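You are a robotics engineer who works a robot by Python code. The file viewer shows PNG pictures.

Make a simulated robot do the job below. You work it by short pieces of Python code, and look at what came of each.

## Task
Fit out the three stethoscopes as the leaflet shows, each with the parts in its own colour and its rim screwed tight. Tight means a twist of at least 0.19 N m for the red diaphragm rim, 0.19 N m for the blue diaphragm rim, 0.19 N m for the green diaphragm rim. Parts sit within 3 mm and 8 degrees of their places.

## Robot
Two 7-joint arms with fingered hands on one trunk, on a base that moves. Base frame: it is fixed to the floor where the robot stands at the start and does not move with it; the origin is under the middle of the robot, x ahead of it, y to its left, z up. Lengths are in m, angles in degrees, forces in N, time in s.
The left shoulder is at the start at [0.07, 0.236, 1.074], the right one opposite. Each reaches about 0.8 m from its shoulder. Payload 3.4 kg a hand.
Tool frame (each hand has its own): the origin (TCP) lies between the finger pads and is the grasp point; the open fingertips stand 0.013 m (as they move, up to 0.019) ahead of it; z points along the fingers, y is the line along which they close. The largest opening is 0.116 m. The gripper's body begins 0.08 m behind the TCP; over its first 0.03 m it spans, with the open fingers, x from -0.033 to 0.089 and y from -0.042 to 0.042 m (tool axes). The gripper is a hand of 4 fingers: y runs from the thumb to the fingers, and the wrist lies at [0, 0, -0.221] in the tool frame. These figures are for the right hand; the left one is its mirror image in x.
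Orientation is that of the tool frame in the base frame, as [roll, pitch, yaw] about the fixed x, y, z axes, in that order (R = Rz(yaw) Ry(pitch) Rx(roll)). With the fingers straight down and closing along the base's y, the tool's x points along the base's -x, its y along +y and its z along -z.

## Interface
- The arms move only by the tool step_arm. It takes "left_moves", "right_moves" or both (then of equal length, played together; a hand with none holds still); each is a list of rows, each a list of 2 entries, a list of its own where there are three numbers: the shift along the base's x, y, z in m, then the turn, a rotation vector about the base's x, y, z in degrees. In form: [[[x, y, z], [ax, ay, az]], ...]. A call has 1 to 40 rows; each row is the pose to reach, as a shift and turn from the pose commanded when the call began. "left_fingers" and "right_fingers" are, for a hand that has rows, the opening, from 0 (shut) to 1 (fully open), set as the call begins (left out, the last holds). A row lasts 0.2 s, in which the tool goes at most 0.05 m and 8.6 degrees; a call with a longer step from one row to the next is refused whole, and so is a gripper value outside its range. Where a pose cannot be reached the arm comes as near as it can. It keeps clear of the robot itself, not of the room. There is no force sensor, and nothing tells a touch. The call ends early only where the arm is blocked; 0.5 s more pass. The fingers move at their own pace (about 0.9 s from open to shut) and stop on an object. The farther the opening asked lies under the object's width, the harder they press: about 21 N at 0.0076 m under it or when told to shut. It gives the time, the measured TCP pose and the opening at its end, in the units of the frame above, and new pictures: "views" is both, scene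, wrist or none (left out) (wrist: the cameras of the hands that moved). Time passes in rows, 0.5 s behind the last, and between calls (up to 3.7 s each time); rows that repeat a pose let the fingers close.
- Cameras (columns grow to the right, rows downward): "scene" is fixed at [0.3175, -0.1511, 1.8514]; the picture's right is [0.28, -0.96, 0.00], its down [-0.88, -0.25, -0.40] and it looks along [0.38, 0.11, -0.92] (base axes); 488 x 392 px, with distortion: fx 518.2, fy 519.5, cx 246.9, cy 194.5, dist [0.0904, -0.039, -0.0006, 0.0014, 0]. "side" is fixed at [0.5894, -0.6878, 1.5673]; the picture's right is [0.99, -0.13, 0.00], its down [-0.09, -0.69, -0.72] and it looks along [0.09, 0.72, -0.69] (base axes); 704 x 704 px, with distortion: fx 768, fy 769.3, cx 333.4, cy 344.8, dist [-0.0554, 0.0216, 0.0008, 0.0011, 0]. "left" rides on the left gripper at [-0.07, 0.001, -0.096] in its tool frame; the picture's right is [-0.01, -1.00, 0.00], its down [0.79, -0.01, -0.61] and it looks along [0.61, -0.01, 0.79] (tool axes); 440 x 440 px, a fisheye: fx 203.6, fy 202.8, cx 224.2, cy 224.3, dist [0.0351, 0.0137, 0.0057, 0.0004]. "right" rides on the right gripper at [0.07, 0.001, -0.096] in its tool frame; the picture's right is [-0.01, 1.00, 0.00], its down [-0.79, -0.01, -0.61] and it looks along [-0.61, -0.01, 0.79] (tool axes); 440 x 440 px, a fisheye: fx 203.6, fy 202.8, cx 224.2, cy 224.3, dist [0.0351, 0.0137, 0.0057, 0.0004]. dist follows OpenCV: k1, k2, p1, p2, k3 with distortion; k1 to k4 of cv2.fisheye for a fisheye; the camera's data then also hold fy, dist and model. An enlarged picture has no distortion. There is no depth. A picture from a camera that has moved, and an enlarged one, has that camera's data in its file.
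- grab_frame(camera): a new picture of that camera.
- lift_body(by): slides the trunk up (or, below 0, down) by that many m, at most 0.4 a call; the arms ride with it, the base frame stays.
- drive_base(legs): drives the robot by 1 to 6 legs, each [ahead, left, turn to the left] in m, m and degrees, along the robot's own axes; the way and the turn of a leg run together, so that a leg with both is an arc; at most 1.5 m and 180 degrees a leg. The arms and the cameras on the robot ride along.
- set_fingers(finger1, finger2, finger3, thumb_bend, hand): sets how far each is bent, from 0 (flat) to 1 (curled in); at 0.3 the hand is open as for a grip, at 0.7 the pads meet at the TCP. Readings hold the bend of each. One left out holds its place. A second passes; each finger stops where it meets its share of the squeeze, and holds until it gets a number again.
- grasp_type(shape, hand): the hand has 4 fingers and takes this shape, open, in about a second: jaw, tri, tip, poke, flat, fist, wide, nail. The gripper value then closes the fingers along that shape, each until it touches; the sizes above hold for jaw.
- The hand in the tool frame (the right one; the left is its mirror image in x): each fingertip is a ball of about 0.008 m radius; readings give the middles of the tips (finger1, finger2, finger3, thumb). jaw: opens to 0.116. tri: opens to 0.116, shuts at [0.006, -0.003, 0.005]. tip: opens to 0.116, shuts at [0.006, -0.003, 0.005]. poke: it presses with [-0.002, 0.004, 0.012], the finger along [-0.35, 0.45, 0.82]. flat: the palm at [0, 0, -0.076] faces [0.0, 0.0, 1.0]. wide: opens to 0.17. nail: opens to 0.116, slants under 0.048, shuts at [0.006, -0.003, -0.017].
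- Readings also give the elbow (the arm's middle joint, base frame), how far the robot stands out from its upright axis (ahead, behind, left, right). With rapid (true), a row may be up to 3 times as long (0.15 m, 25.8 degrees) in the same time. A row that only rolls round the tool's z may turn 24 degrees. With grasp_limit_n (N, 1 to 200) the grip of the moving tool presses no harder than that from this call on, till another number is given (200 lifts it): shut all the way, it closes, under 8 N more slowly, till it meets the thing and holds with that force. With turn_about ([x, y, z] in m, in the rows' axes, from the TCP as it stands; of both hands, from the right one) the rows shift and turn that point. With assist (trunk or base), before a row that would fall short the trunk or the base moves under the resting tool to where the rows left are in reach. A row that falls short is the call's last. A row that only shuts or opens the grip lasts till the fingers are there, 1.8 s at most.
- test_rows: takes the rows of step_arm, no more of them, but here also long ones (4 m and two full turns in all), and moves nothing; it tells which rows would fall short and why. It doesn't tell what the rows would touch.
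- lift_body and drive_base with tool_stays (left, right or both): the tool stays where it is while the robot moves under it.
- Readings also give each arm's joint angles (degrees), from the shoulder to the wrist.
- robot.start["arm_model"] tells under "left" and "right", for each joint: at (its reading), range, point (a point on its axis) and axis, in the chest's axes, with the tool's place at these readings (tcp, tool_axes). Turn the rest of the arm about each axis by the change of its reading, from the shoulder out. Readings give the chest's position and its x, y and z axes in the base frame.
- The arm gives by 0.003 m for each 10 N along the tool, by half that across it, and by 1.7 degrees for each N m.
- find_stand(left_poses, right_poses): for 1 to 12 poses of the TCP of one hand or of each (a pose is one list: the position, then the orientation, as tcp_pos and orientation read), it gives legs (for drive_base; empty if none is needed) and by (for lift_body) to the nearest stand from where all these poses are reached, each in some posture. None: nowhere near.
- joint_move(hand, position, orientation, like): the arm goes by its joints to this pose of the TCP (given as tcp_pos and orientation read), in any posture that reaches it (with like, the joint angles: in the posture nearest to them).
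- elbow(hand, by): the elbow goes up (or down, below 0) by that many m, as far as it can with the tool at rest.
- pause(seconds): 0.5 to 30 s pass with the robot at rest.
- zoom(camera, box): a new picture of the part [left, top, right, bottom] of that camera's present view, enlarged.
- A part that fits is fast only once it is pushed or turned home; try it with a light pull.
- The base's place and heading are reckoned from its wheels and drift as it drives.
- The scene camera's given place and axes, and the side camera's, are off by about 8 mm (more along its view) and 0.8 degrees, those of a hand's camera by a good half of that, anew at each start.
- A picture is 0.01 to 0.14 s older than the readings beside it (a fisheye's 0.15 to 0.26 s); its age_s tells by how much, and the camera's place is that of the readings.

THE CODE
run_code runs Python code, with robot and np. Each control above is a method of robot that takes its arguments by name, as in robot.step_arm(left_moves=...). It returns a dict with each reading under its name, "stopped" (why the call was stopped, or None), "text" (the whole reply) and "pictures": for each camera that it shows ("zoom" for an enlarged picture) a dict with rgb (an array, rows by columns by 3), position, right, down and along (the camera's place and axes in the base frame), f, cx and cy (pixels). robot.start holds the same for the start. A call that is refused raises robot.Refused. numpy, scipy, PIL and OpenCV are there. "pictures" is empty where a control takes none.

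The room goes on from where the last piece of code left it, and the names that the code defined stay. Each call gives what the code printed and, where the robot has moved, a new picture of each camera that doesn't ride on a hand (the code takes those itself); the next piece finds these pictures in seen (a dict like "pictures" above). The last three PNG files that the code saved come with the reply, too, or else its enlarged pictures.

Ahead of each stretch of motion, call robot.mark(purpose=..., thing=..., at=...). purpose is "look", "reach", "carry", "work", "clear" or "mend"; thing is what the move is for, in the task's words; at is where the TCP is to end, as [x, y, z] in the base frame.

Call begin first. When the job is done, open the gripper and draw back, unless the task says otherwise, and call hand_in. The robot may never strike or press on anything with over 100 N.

Request:
begin()

```text
The code runs in /workdir/runs/start0.
time_s: 0.0
left_tcp_pos: [0.505, 0.0708, 1.1736]
left_orientation: [180.0, 0.0, 180.0]
left_gripper_width: 0.1158
left_shape: jaw
left_bend: [0.3, 0.3, 0.3, 0.3]
left_fingertips: [[-0.0185, 0.0663, 0.0047], [0.0189, 0.0659, 0.0049], [0.0194, -0.0657, 0.0055], [-0.0191, -0.0658, 0.005]]
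left_joint angles: [131.7, 3.0, -103.8, 39.0, -54.2, 115.1, -51.0]
left_elbow: [0.2814, 0.224, 1.2512]
right_tcp_pos: [0.3899, -0.304, 1.0868]
right_orientation: [179.9, -0.1, -179.9]
right_gripper_width: 0.116
right_shape: jaw
right_bend: [0.3, 0.3, 0.3, 0.3]
right_fingertips: [[0.0184, 0.0659, 0.0045], [-0.0185, 0.0658, 0.0049], [-0.0195, -0.0656, 0.0046], [0.0189, -0.066, 0.0051]]
right_joint angles: [-1.4, 139.1, 19.3, 104.0, -38.7, 90.2, 113.6]
right_elbow: [0.1019, -0.4092, 1.2889]
trunk travel left (down, up): [-0.58, 0.36]
robot x, y, heading: [-0.0041, -0.0012, -0.0]
stands out: [0.601, 0.263, 0.295, 0.485]
chest position: [0.0031, -0.0005, 1.0742]
chest axes: [[1.0, 0.0, -0.0024], [0.0, 1.0, 0.001], [0.0024, -0.001, 1.0]]
at 0 s; pictures: scene, side
```

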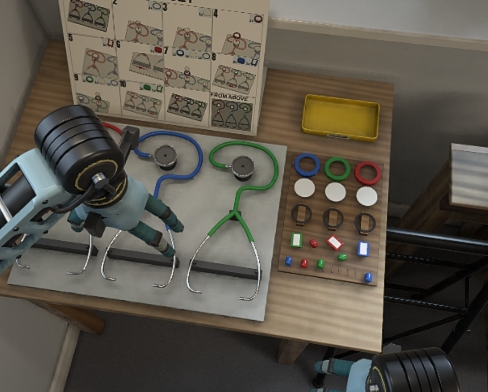

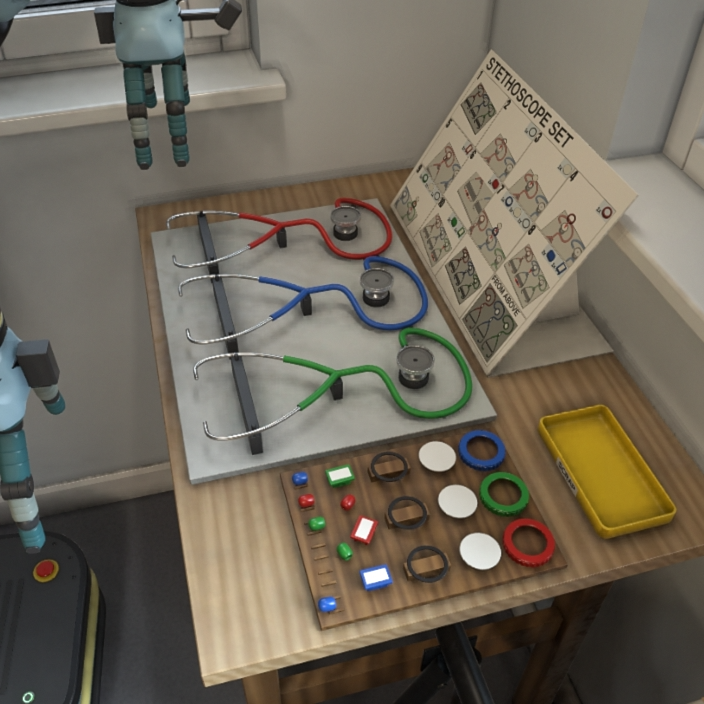

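```python
from PIL import Image
import cv2, json
print(robot.start.keys())
print(robot.start['arm_model'])
def save(p,name):
    Image.fromarray(p['rgb']).save(name)
def Z(cam,box,name=None):
    r=robot.zoom(camera=cam,box=box)
    p=r['pictures']['zoom']
    if name: save(p,name)
    return p
p=Z('scene',[60,0,270,140],'a.png'); print({k:v for k,v in p.items() if k!='rgb'},p['rgb'].shape)
p=Z('side',[385,45,640,375],'b.png');print(p['rgb'].shape)
p=Z('side',[270,415,580,640],'c.png')
```

```text
dict_keys(['stopped', 'text', 'time_s', 'left_tcp_pos', 'left_orientation', 'left_gripper_width', 'left_shape', 'left_bend', 'left_fingertips', 'left_joint angles', 'left_elbow', 'right_tcp_pos', 'right_orientation', 'right_gripper_width', 'right_shape', 'right_bend', 'right_fingertips', 'right_joint angles', 'right_elbow', 'trunk travel left (down, up)', 'robot x, y, heading', 'stands out', 'chest position', 'chest axes', 'pictures', 'arm_model'])
{'left': {'at': [131.73, 2.98, -103.84, 38.96, -54.16, 115.1, -51.04], 'range': [[-66.0, 170.0], [-23.0, 147.0], [-147.0, 147.0], [2.0, 144.0], [-164.0, 164.0], [-115.0, 115.0], [-172.0, 172.0]], 'point': [[0.0674, 0.1702, 0.0001], [0.0674, 0.2371, 0.0], [0.1284, 0.2414, 0.0547], [0.2765, 0.2237, 0.1782], [0.3537, 0.191, 0.2349], [0.4986, 0.0736, 0.3233], [0.4989, 0.0736, 0.2683]], 'axis': [[0.0, -1.0, 0.001], [-0.6674, 0.0007, 0.7447], [-0.7437, -0.0526, -0.6664], [0.6387, 0.2382, -0.7316], [-0.7024, 0.5688, -0.428], [0.6287, 0.7777, 0.0018], [-0.0043, 0.0012, 1.0]], 'slides': [False, False, False, False, False, False, False], 'tcp': [0.4996, 0.0734, 0.1019], 'tool_axes': [[-1.0, -0.0002, -0.0043], [-0.0002, 1.0, -0.0012], [0.0043, -0.0012, -1.0]]}, 'right': {'at': [-1.38, 139.11, 19.28, 104.05, -38.75, 90.16, 113.63], 'range': [[-66.0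, 170.0], [-23.0, 147.0], [-147.0, 147.0], [2.0, 144.0], [-164.0, 164.0], [-115.0, 115.0], [-172.0, 172.0]], 'point': [[0.0674, -0.1682, 0.0004], [0.0674, -0.2351, 0.0005], [0.0687, -0.2887, 0.0625], [0.0991, -0.4067, 0.213], [0.1951, -0.3842, 0.2359], [0.3841, -0.3015, 0.2372], [0.3843, -0.3015, 0.1822]], 'axis': [[0.0, -1.0, 0.001], [-0.9998, 0.0, 0.0216], [0.0164, -0.6539, 0.7564], [-0.3167, 0.7142, 0.6242], [0.916, 0.401, 0.006], [-0.401, 0.9161, -0.0021], [0.0038, -0.0006, -1.0]], 'slides': [False, False, False, False, False, False, False], 'tcp': [0.385, -0.3016, 0.0158], 'tool_axes': [[-1.0, -0.0001, -0.0038], [-0.0001, 1.0, -0.0006], [0.0038, -0.0006, -1.0]]}}
{'position': array([ 0.3175, -0.1511,  1.8514]), 'right': array([ 0.2752, -0.9614,  0.    ]), 'down': array([-0.8814, -0.2523, -0.3993]), 'along': array([ 0.3839,  0.1099, -0.9168]), 'f': 1215.5, 'cx': 433.8, 'cy': 460.0, 'age_s': 0.125} (392, 488, 3)
(704, 704, 3)
at 0 s; pictures: a.png, b.png, c.png
```

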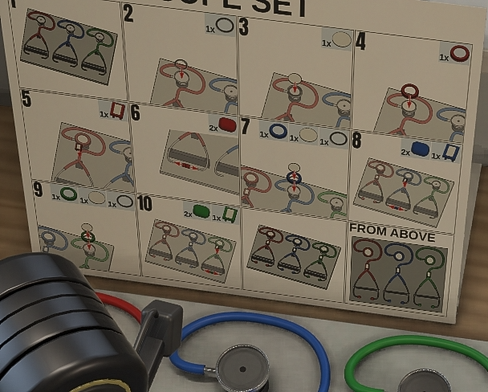

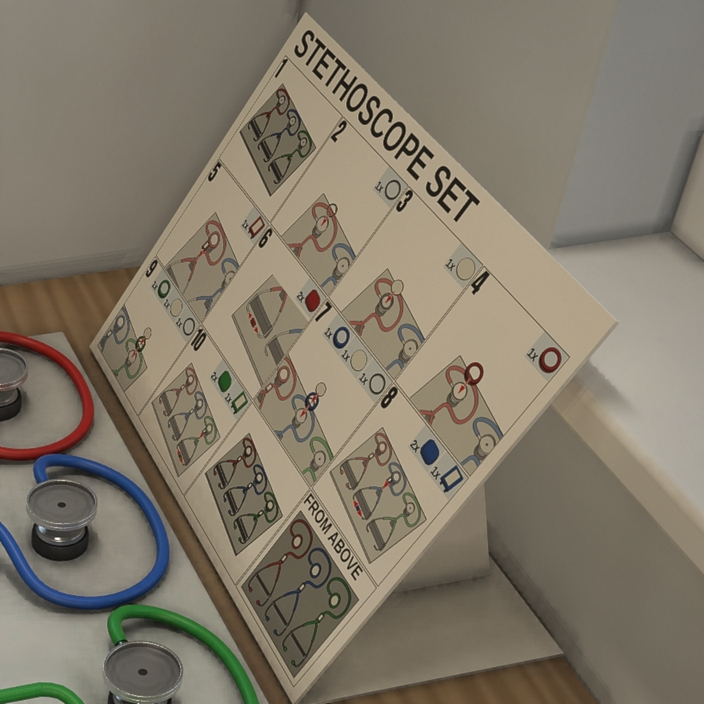

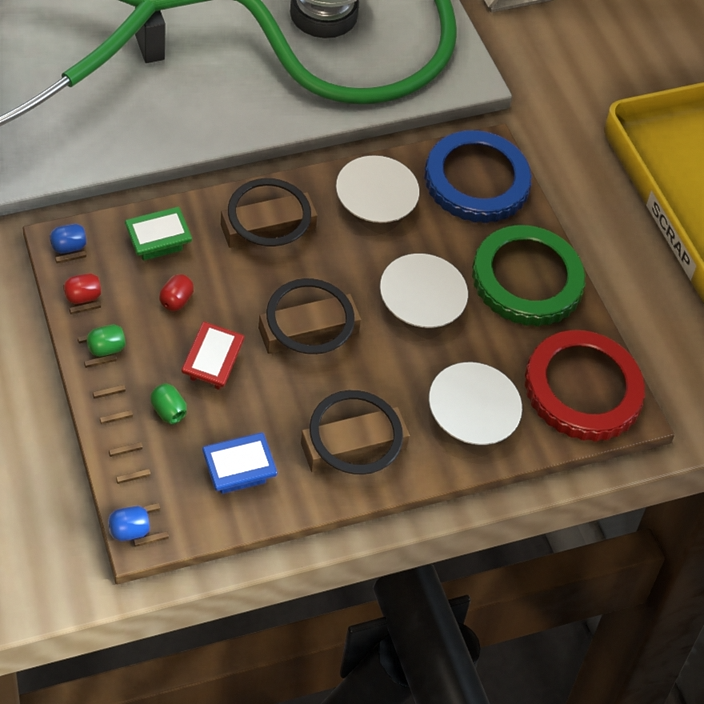

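```python
def big(p,name,s=2):
    im=Image.fromarray(p['rgb']); im.resize((int(im.width*s),int(im.height*s)),Image.LANCZOS).save(name)
p=Z('scene',[105,0,190,68]);big(p,'a.png')
p=Z('scene',[185,0,270,68]);big(p,'b.png')
p=Z('scene',[65,35,150,103]);big(p,'c.png')
```

```text
at 0 s; pictures: a.png, b.png, c.png
```

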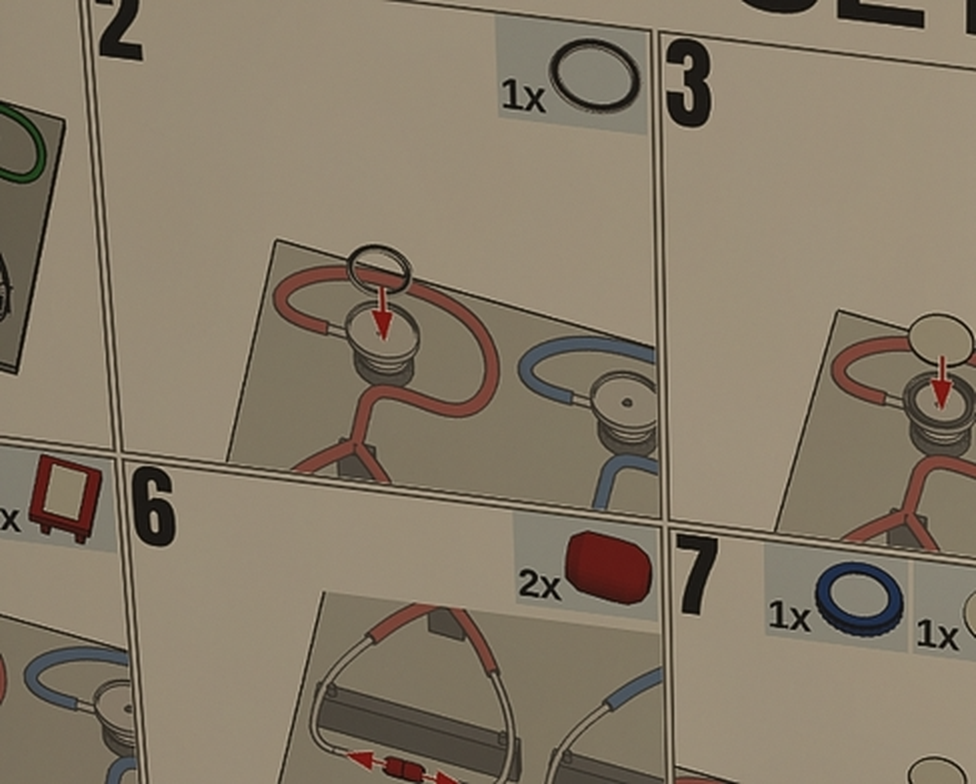

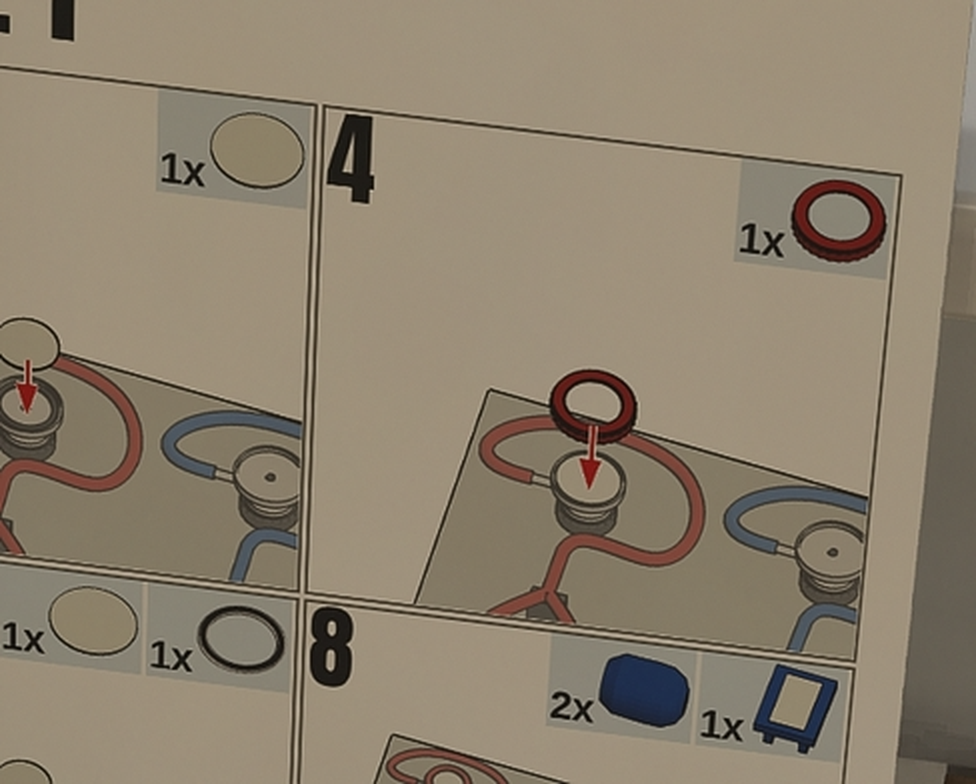

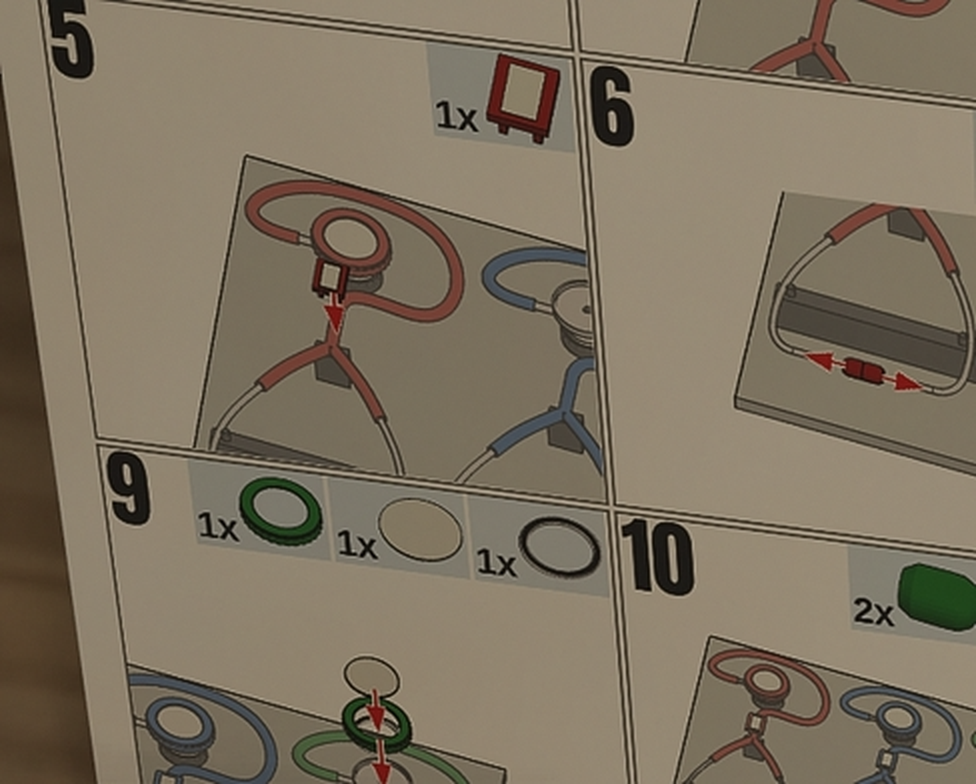

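```python
p=Z('scene',[160,45,260,110]);big(p,'a.png')
p=Z('scene',[70,70,170,125]);big(p,'b.png')
p=Z('scene',[165,85,255,140]);big(p,'c.png')
```

```text
at 0 s; pictures: a.png, b.png, c.png
```

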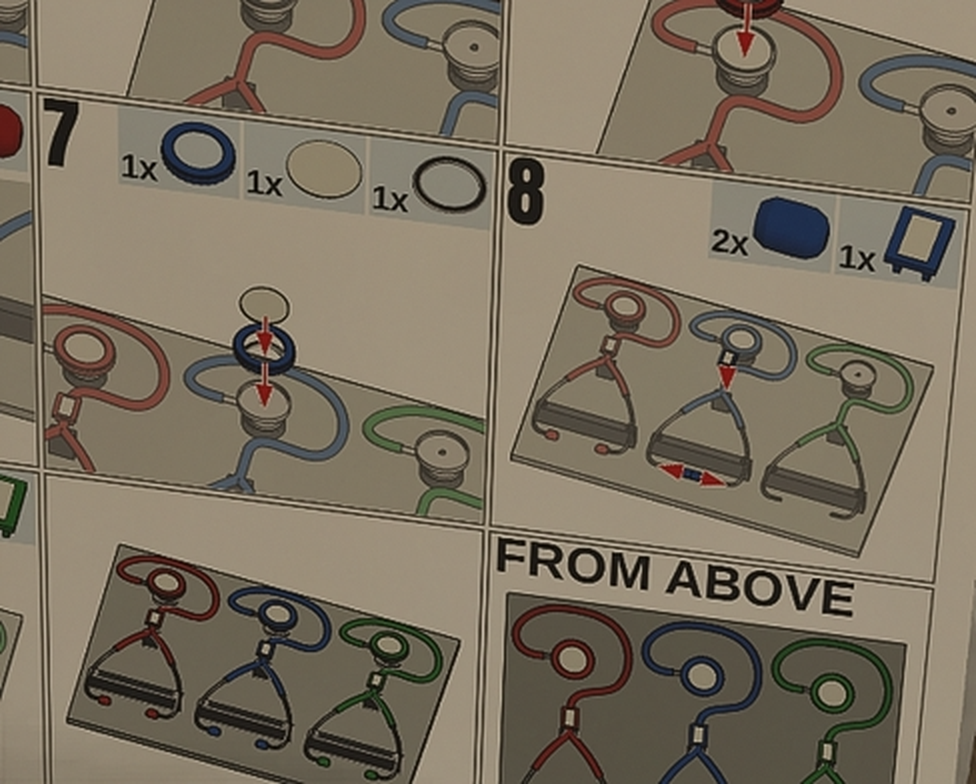

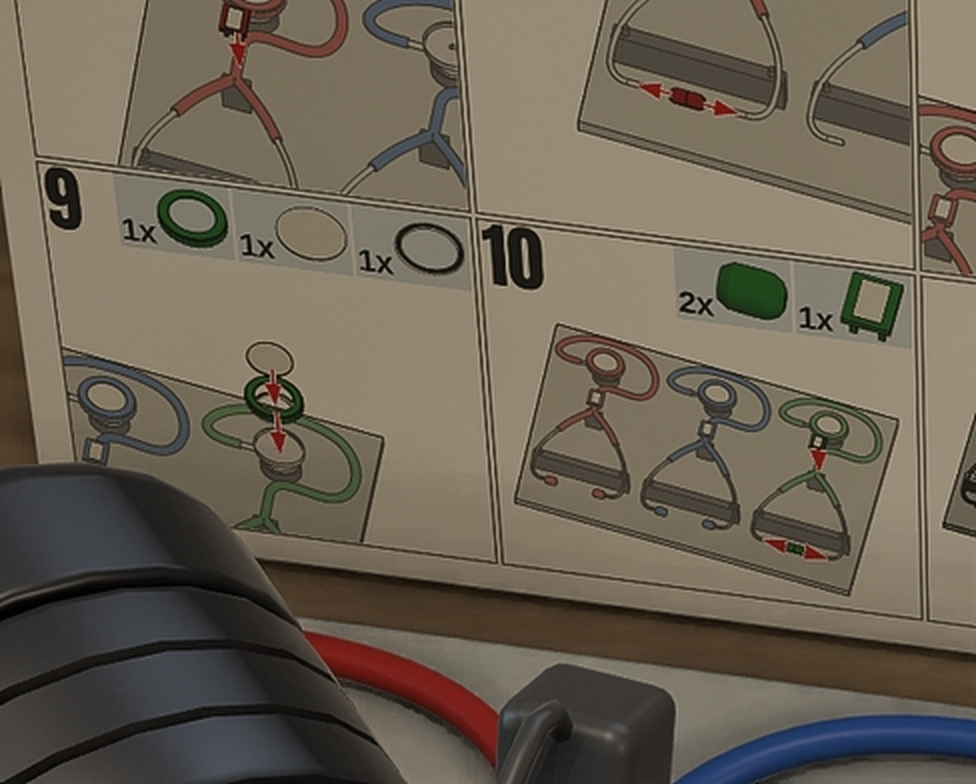

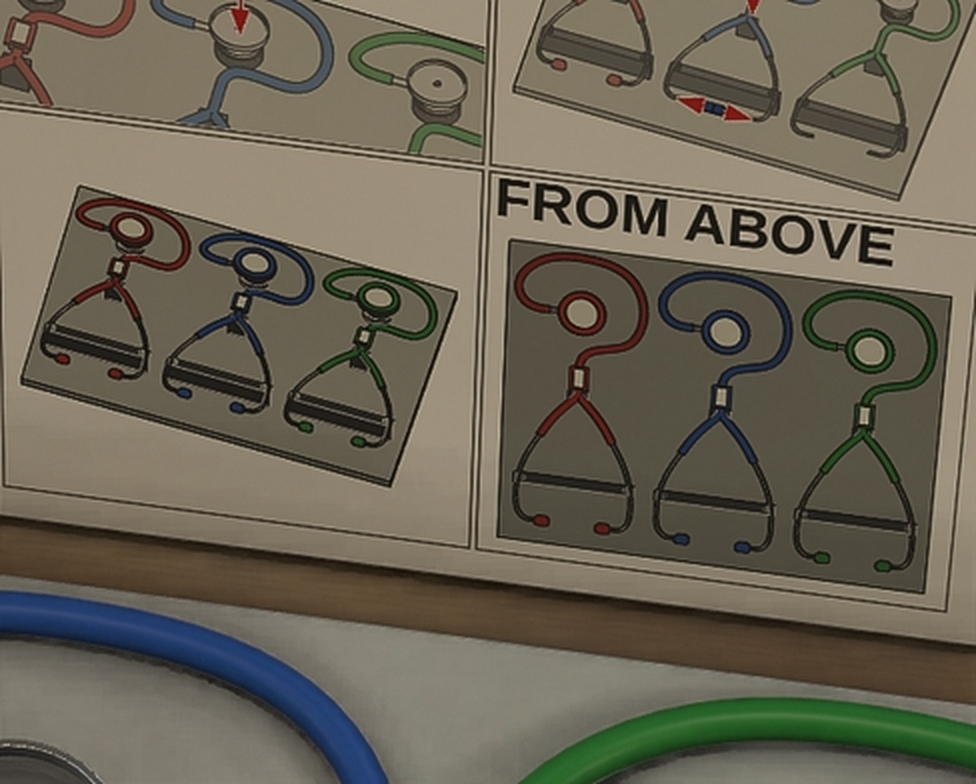

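```python
p=Z('side',[280,455,400,575]);big(p,'a.png',1.3)
p=Z('side',[300,530,420,650]);big(p,'b.png',1.3)
p=Z('side',[355,320,475,440]);big(p,'c.png',1.3)
```

```text
at 0 s; pictures: a.png, b.png, c.png
```

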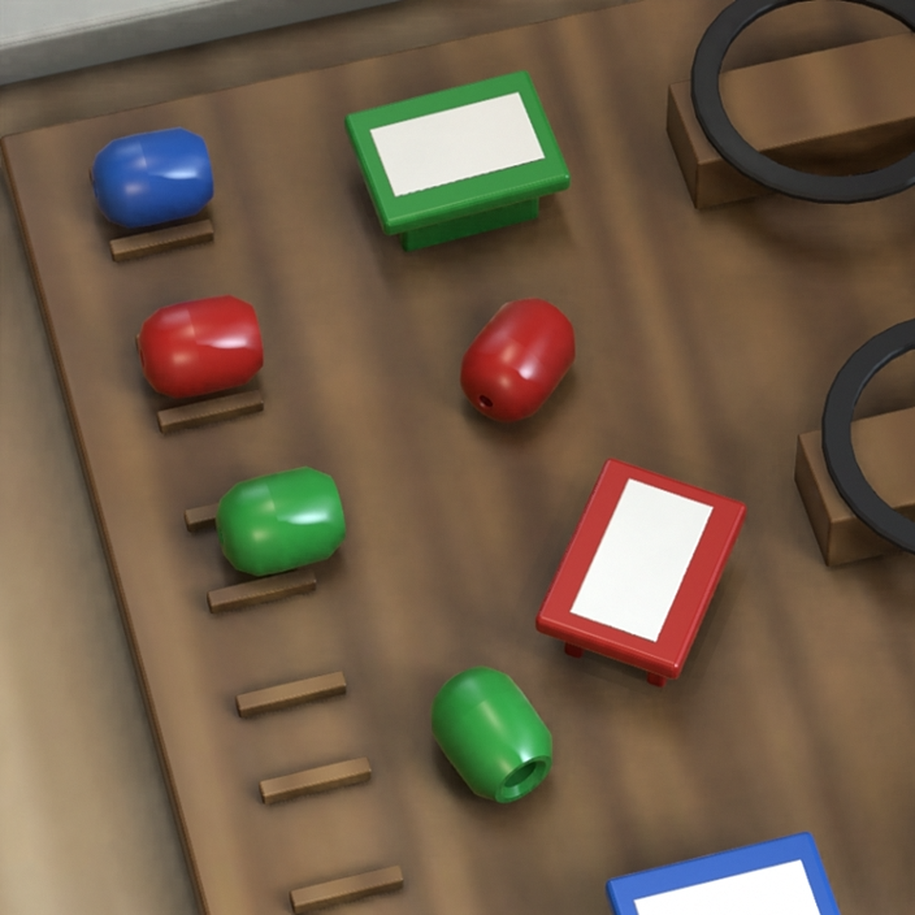

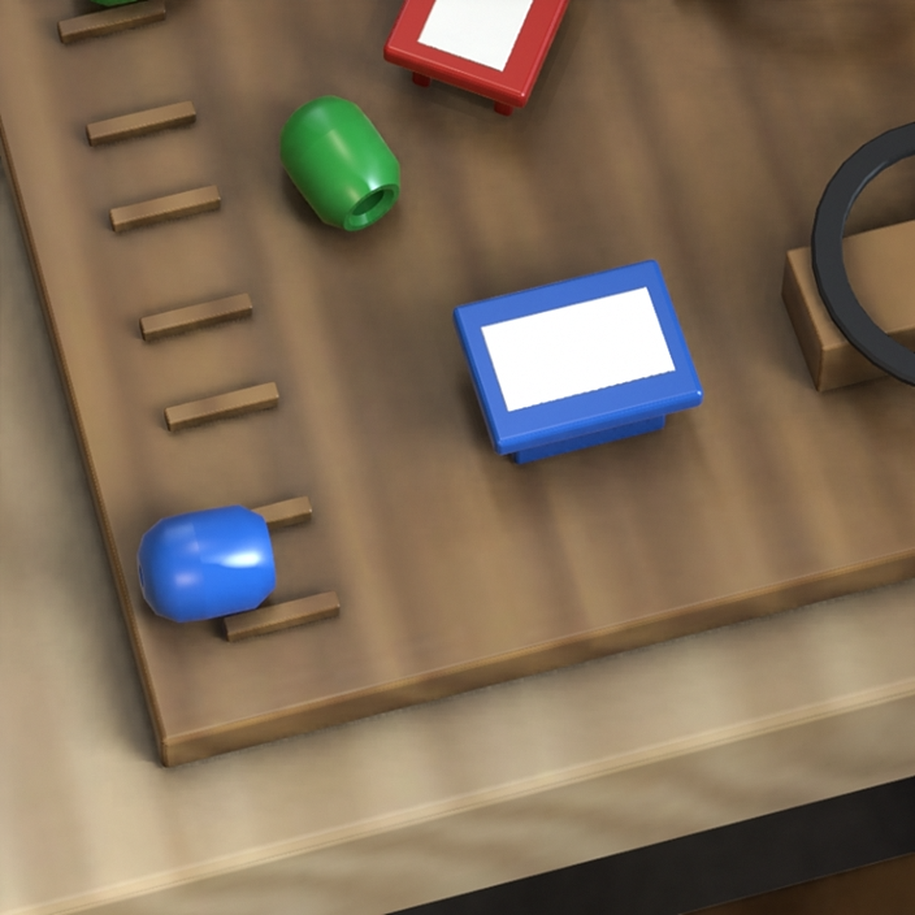

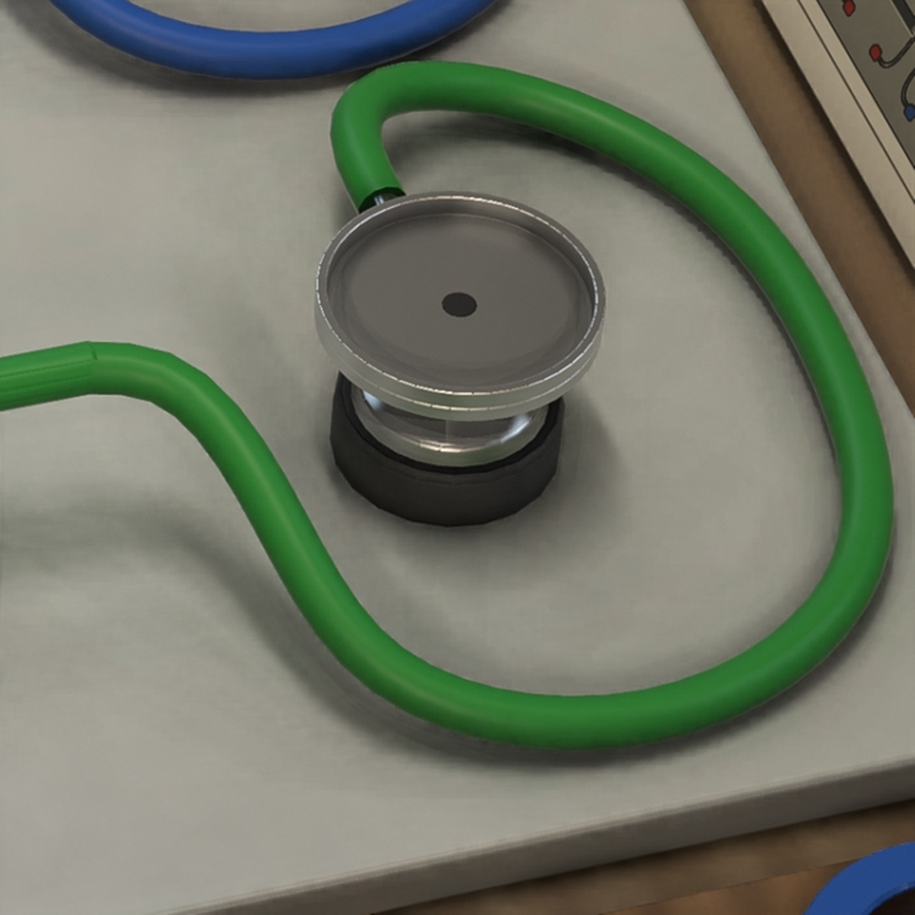

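```python
p=Z('side',[440,470,560,590]);big(p,'a.png',1.3)
p=Z('side',[360,480,480,600]);big(p,'b.png',1.3)
p=Z('side',[170,335,290,455]);big(p,'c.png',1.3)
```

```text
at 0 s; pictures: a.png, b.png, c.png
```

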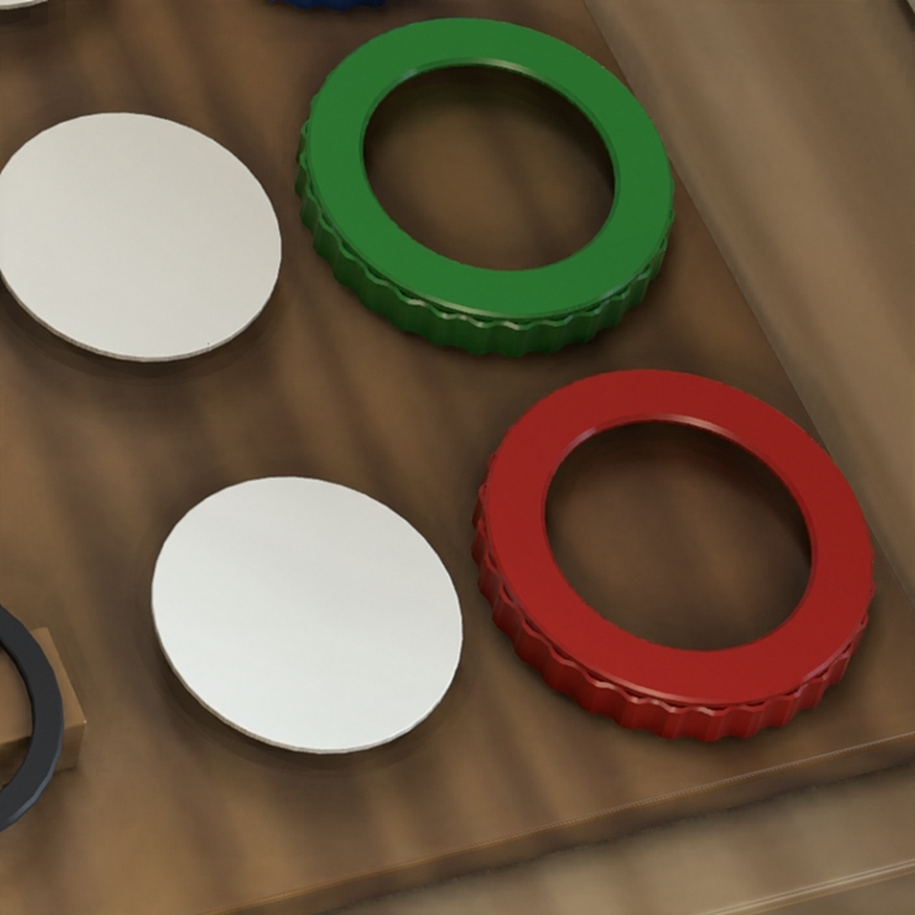

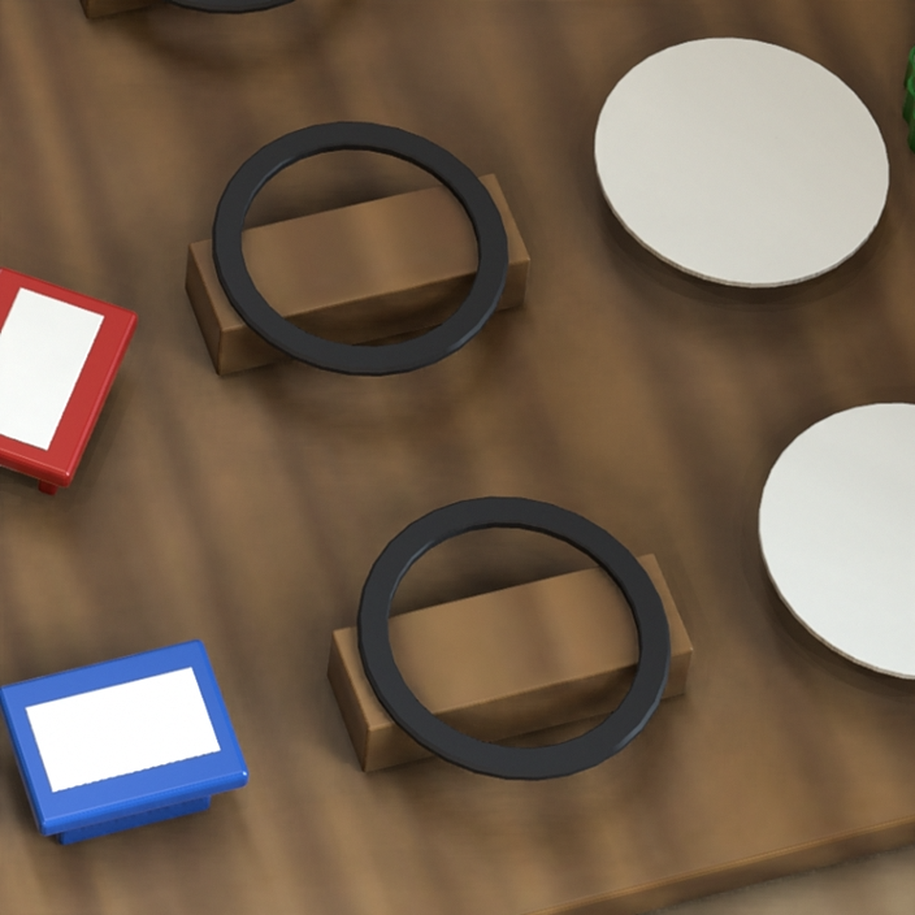

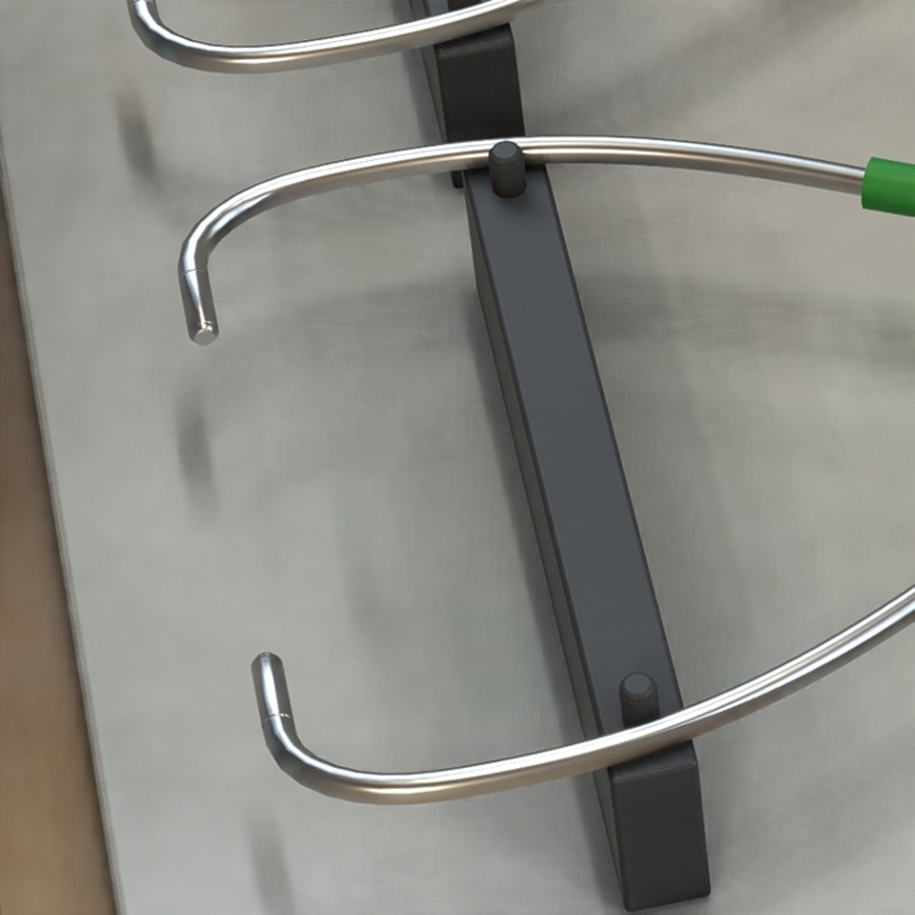

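```python
p=Z('scene',[275,222,385,300]);big(p,'a.png',2)
p=Z('scene',[280,145,390,240]);big(p,'b.png',2)
p=Z('scene',[170,130,300,320]);big(p,'c.png',2)
```

```text
at 0 s; pictures: a.png, b.png, c.png
```

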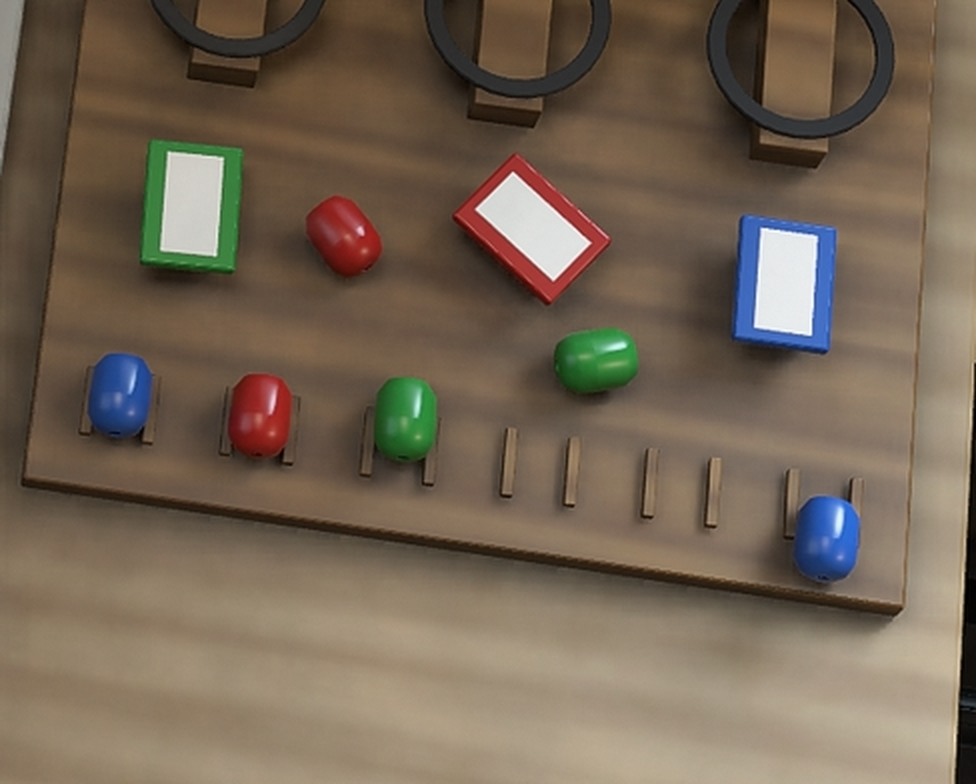

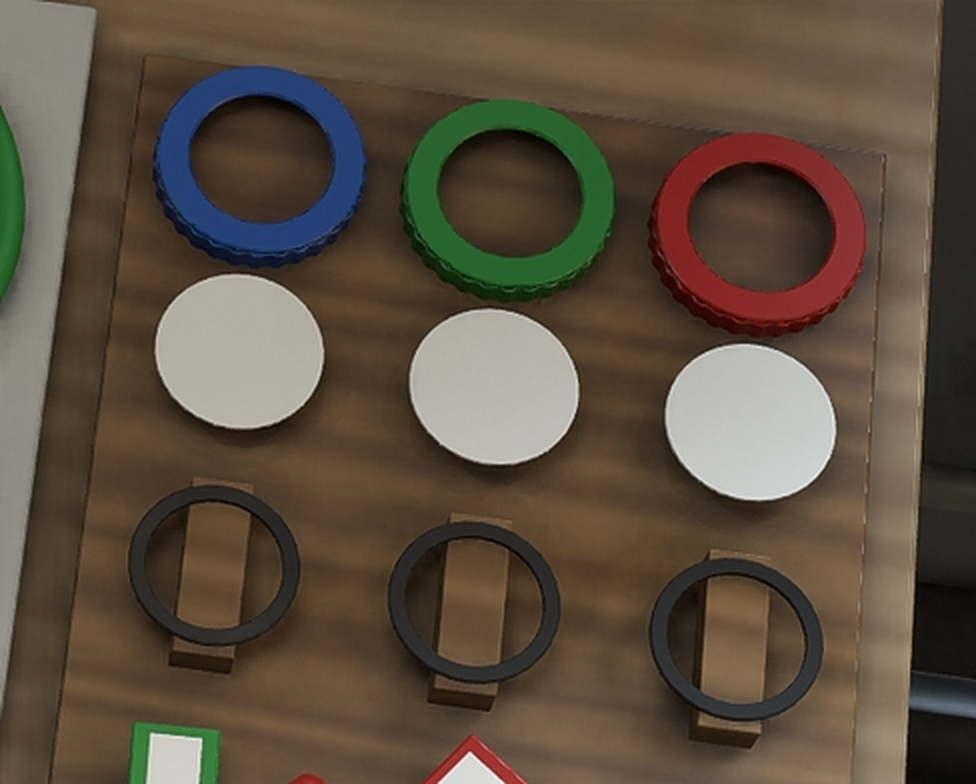

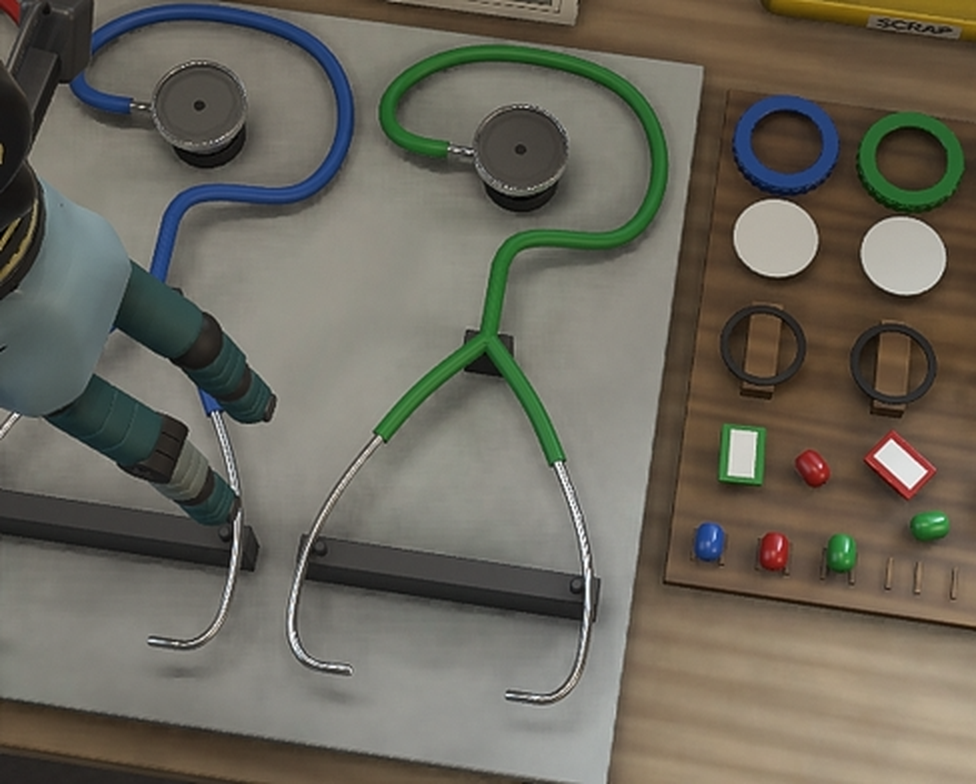

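```python
P0={}
for c in ['left','right','scene','side']:
    r=robot.grab_frame(camera=c); p=r['pictures'][c]; P0[c]=p
    print(c,{k:v for k,v in p.items() if k!='rgb'})
big(P0['left'],'a.png',2);big(P0['right'],'b.png',2)
print(r['text'])
```

```text
left {'position': array([0.5754, 0.0721, 1.2691]), 'right': array([ 1.08e-02, -1.00e+00, -9.00e-04]), 'down': array([-0.7944, -0.0091,  0.6073]), 'along': array([-0.6073, -0.0059, -0.7945]), 'f': 203.6, 'cx': 224.2, 'cy': 224.3, 'fy': 202.8, 'dist': array([0.0351, 0.0137, 0.0057, 0.0004]), 'model': 'fisheye', 'age_s': 0.175}
right {'position': array([ 0.321 , -0.3046,  1.1832]), 'right': array([0.0076, 1.    , 0.0032]), 'down': array([ 0.7954, -0.008 ,  0.606 ]), 'along': array([ 0.606 , -0.0021, -0.7954]), 'f': 203.6, 'cx': 224.2, 'cy': 224.3, 'fy': 202.8, 'dist': array([0.0351, 0.0137, 0.0057, 0.0004]), 'model': 'fisheye', 'age_s': 0.209}
scene {'position': array([ 0.3175, -0.1511,  1.8514]), 'right': array([ 0.2752, -0.9614,  0.    ]), 'down': array([-0.8814, -0.2523, -0.3993]), 'along': array([ 0.3839,  0.1099, -0.9168]), 'f': 518.2, 'cx': 246.9, 'cy': 194.5, 'fy': 519.5, 'dist': array([ 0.0904, -0.039 , -0.0006,  0.0014,  0.    ]), 'model': 'radial', 'age_s': 0.125}
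side {'position': array([ 0.5894, -0.6878,  1.5673]), 'right': array([ 0.9916, -0.1296,  0.    ]), 'down': array([-0.0896, -0.6853, -0.7227]), 'along': array([ 0.0937,  0.7166, -0.6912]), 'f': 768.0, 'cx': 333.4, 'cy': 344.8, 'fy': 769.3, 'dist': array([-0.0554,  0.0216,  0.0008,  0.0011,  0.    ]), 'model': 'radial', 'age_s': 0.106}
taken
at 0 s; pictures: a.png, b.png
```

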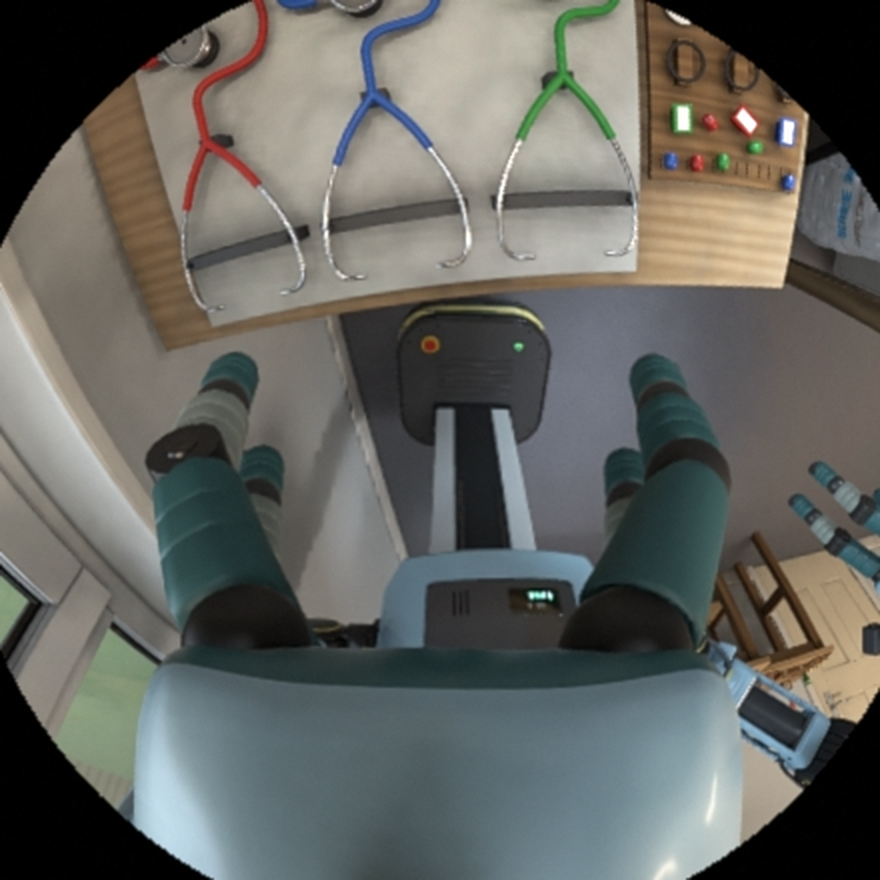

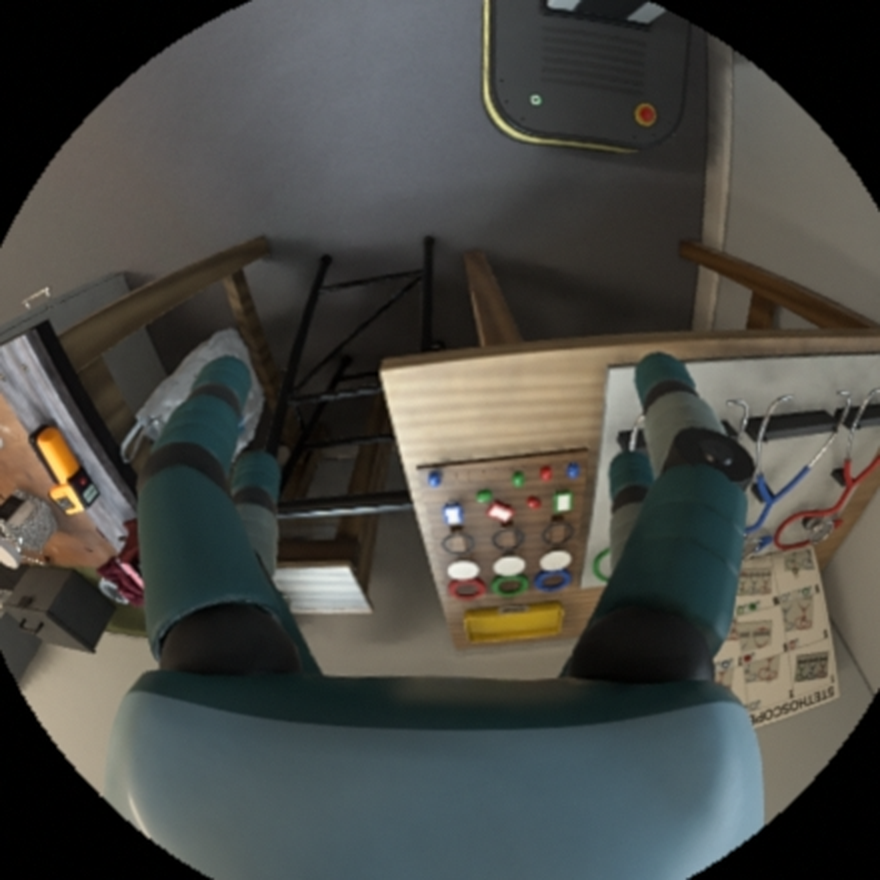

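```python
from scipy.spatial.transform import Rotation as Rot
from scipy.optimize import least_squares
np.set_printoptions(precision=4,suppress=True,linewidth=160)
def camR(p):
    M=np.array([p['right'],p['down'],p['along']],float).T
    U,S,Vt=np.linalg.svd(M); return U@Vt
def pix2cam(p,uv):
    uv=np.atleast_2d(np.array(uv,float))
    K=np.array([[p['f'],0,p['cx']],[0,p.get('fy',p['f']),p['cy']],[0,0,1.]])
    m=p.get('model')
    if m=='fisheye':
        x=(uv[:,0]-K[0,2])/K[0,0]; y=(uv[:,1]-K[1,2])/K[1,1]; rd=np.hypot(x,y); th=rd.copy(); k=p['dist']
        for _ in range(20):
            th=rd/(1+k[0]*th**2+k[1]*th**4+k[2]*th**6+k[3]*th**8)
        s=np.sin(th)/np.maximum(rd,1e-9)
        d=np.c_[x*s,y*s,np.cos(th)]
    elif m=='radial':
        n=cv2.undistortPoints(uv.reshape(-1,1,2),K,np.array(p['dist'],float)).reshape(-1,2); d=np.c_[n,np.ones(len(n))]
    else:
        d=np.c_[(uv[:,0]-K[0,2])/K[0,0],(uv[:,1]-K[1,2])/K[1,1],np.ones(len(uv))]
    return d/np.linalg.norm(d,axis=1,keepdims=True)
def cam2pix(p,c):
    c=np.atleast_2d(c); m=p.get('model'); f=p['f']; fy=p.get('fy',f)
    if m=='fisheye':
        r=np.hypot(c[:,0],c[:,1]); th=np.arctan2(r,c[:,2]); k=p['dist']
        td=th*(1+k[0]*th**2+k[1]*th**4+k[2]*th**6+k[3]*th**8); s=td/np.maximum(r,1e-12)
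        x,y=c[:,0]*s,c[:,1]*s
    else:
        x,y=c[:,0]/c[:,2],c[:,1]/c[:,2]
        if m=='radial':
            k1,k2,p1,p2,k3=p['dist']; r2=x*x+y*y; g=1+k1*r2+k2*r2**2+k3*r2**3
            x,y=x*g+2*p1*x*y+p2*(r2+2*x*x), y*g+p1*(r2+2*y*y)+2*p2*x*y
    return np.c_[f*x+p['cx'],fy*y+p['cy']]
def ray0(p,uv): return np.array(p['position'],float), (camR(p)@pix2cam(p,uv).T).T
def tri(rays):
    A=np.zeros((3,3));b=np.zeros(3)
    for o,d in rays:
        d=np.ravel(d); M=np.eye(3)-np.outer(d,d);A+=M;b+=M@o
    x=np.linalg.solve(A,b)
    return x,[round(float(np.linalg.norm(np.cross(x-o,np.ravel(d)))),4) for o,d in rays]
S=P0['scene'];D=P0['side']
for n,a,b in [('gchest',(242.5,166.5),(415.2,360)),('bchest',(165.5,155),(376.5,280)),('rrim',(368,171),(529,539.5)),('brim',(306.5,164),(482,447)),('disc3',(366.5,196),(480.5,551)),('ring3',(365.5,223),(427.5,563.5)),('btag',(363.5,249),(376,576.5)),('btip',(369,277.5),(327.5,604.5)),('btip1',(288.5,260.5),(300,478.5)),('gY',(235.5,212),(336,373)),('gtubeR',(238,298),(205,421)),('gtubeL',(203,292),(197,379))]:
    print(n,*tri([ray0(S,a),ray0(D,b)]))
p=Z('right',[200,210,310,320],'a.png');print({k:v for k,v in p.items() if k!='rgb'},p['rgb'].shape)
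p=Z('left',[230,20,410,150],'b.png');print({k:v for k,v in p.items() if k!='rgb'},p['rgb'].shape)
```

```text
gchest [ 0.7855 -0.0074  0.8718] [0.0013, 0.0013]
bchest [0.7639 0.1561 0.8753] [0.0022, 0.0022]
rrim [ 0.8606 -0.2659  0.8443] [0.0028, 0.0028]
brim [ 0.8428 -0.1352  0.8436] [0.0015, 0.0015]
disc3 [ 0.8031 -0.2736  0.8451] [0.0015, 0.0015]
ring3 [ 0.7426 -0.2825  0.8477] [0.0009, 0.0009]
btag [ 0.687  -0.2892  0.8462] [0.0012, 0.0012]
btip [ 0.6338 -0.3111  0.8415] [0.0015, 0.0015]
btip1 [ 0.6224 -0.1509  0.8414] [0.0022, 0.0022]
gY [ 0.6806 -0.0232  0.8779] [0.0012, 0.0012]
gtubeR [ 0.5166 -0.0767  0.8727] [0.0015, 0.0015]
gtubeL [ 0.5081 -0.0104  0.8773] [0.0017, 0.0017]
{'position': array([ 0.321 , -0.3046,  1.1832]), 'right': array([0.0076, 1.    , 0.0032]), 'down': array([ 0.7954, -0.008 ,  0.606 ]), 'along': array([ 0.606 , -0.0021, -0.7954]), 'f': 721.1, 'cx': 93.4, 'cy': 53.7, 'age_s': 0.209} (440, 440, 3)
{'position': array([0.5754, 0.0721, 1.2691]), 'right': array([ 0.0108, -1.    , -0.0009]), 'down': array([-0.7944, -0.0091,  0.6073]), 'along': array([-0.6073, -0.0059, -0.7945]), 'f': 208.0, 'cx': -6.3, 'cy': 445.9, 'age_s': 0.175} (440, 440, 3)
at 0 s; pictures: a.png, b.png
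```

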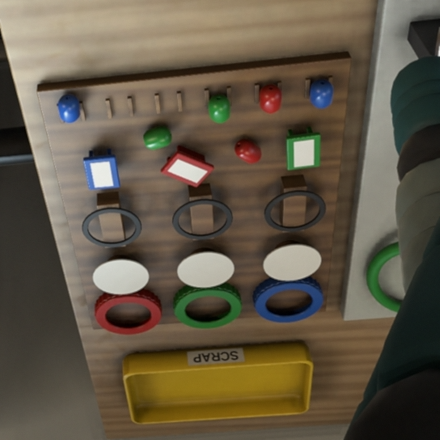

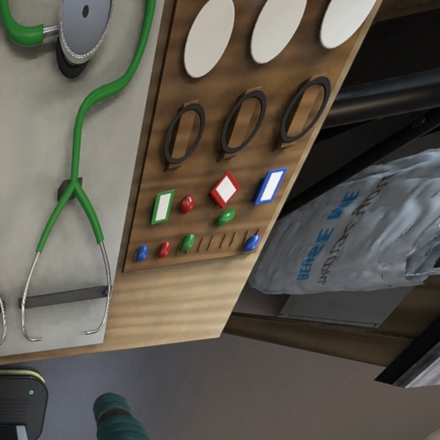

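```python
p=Z('side',[290,180,410,320]);big(p,'a.png',1.3)
big(P0['scene'],'b.png',2.5)
big(P0['side'],'c.png',1.5)
```

```text
at 0 s; pictures: a.png, b.png, c.png
```

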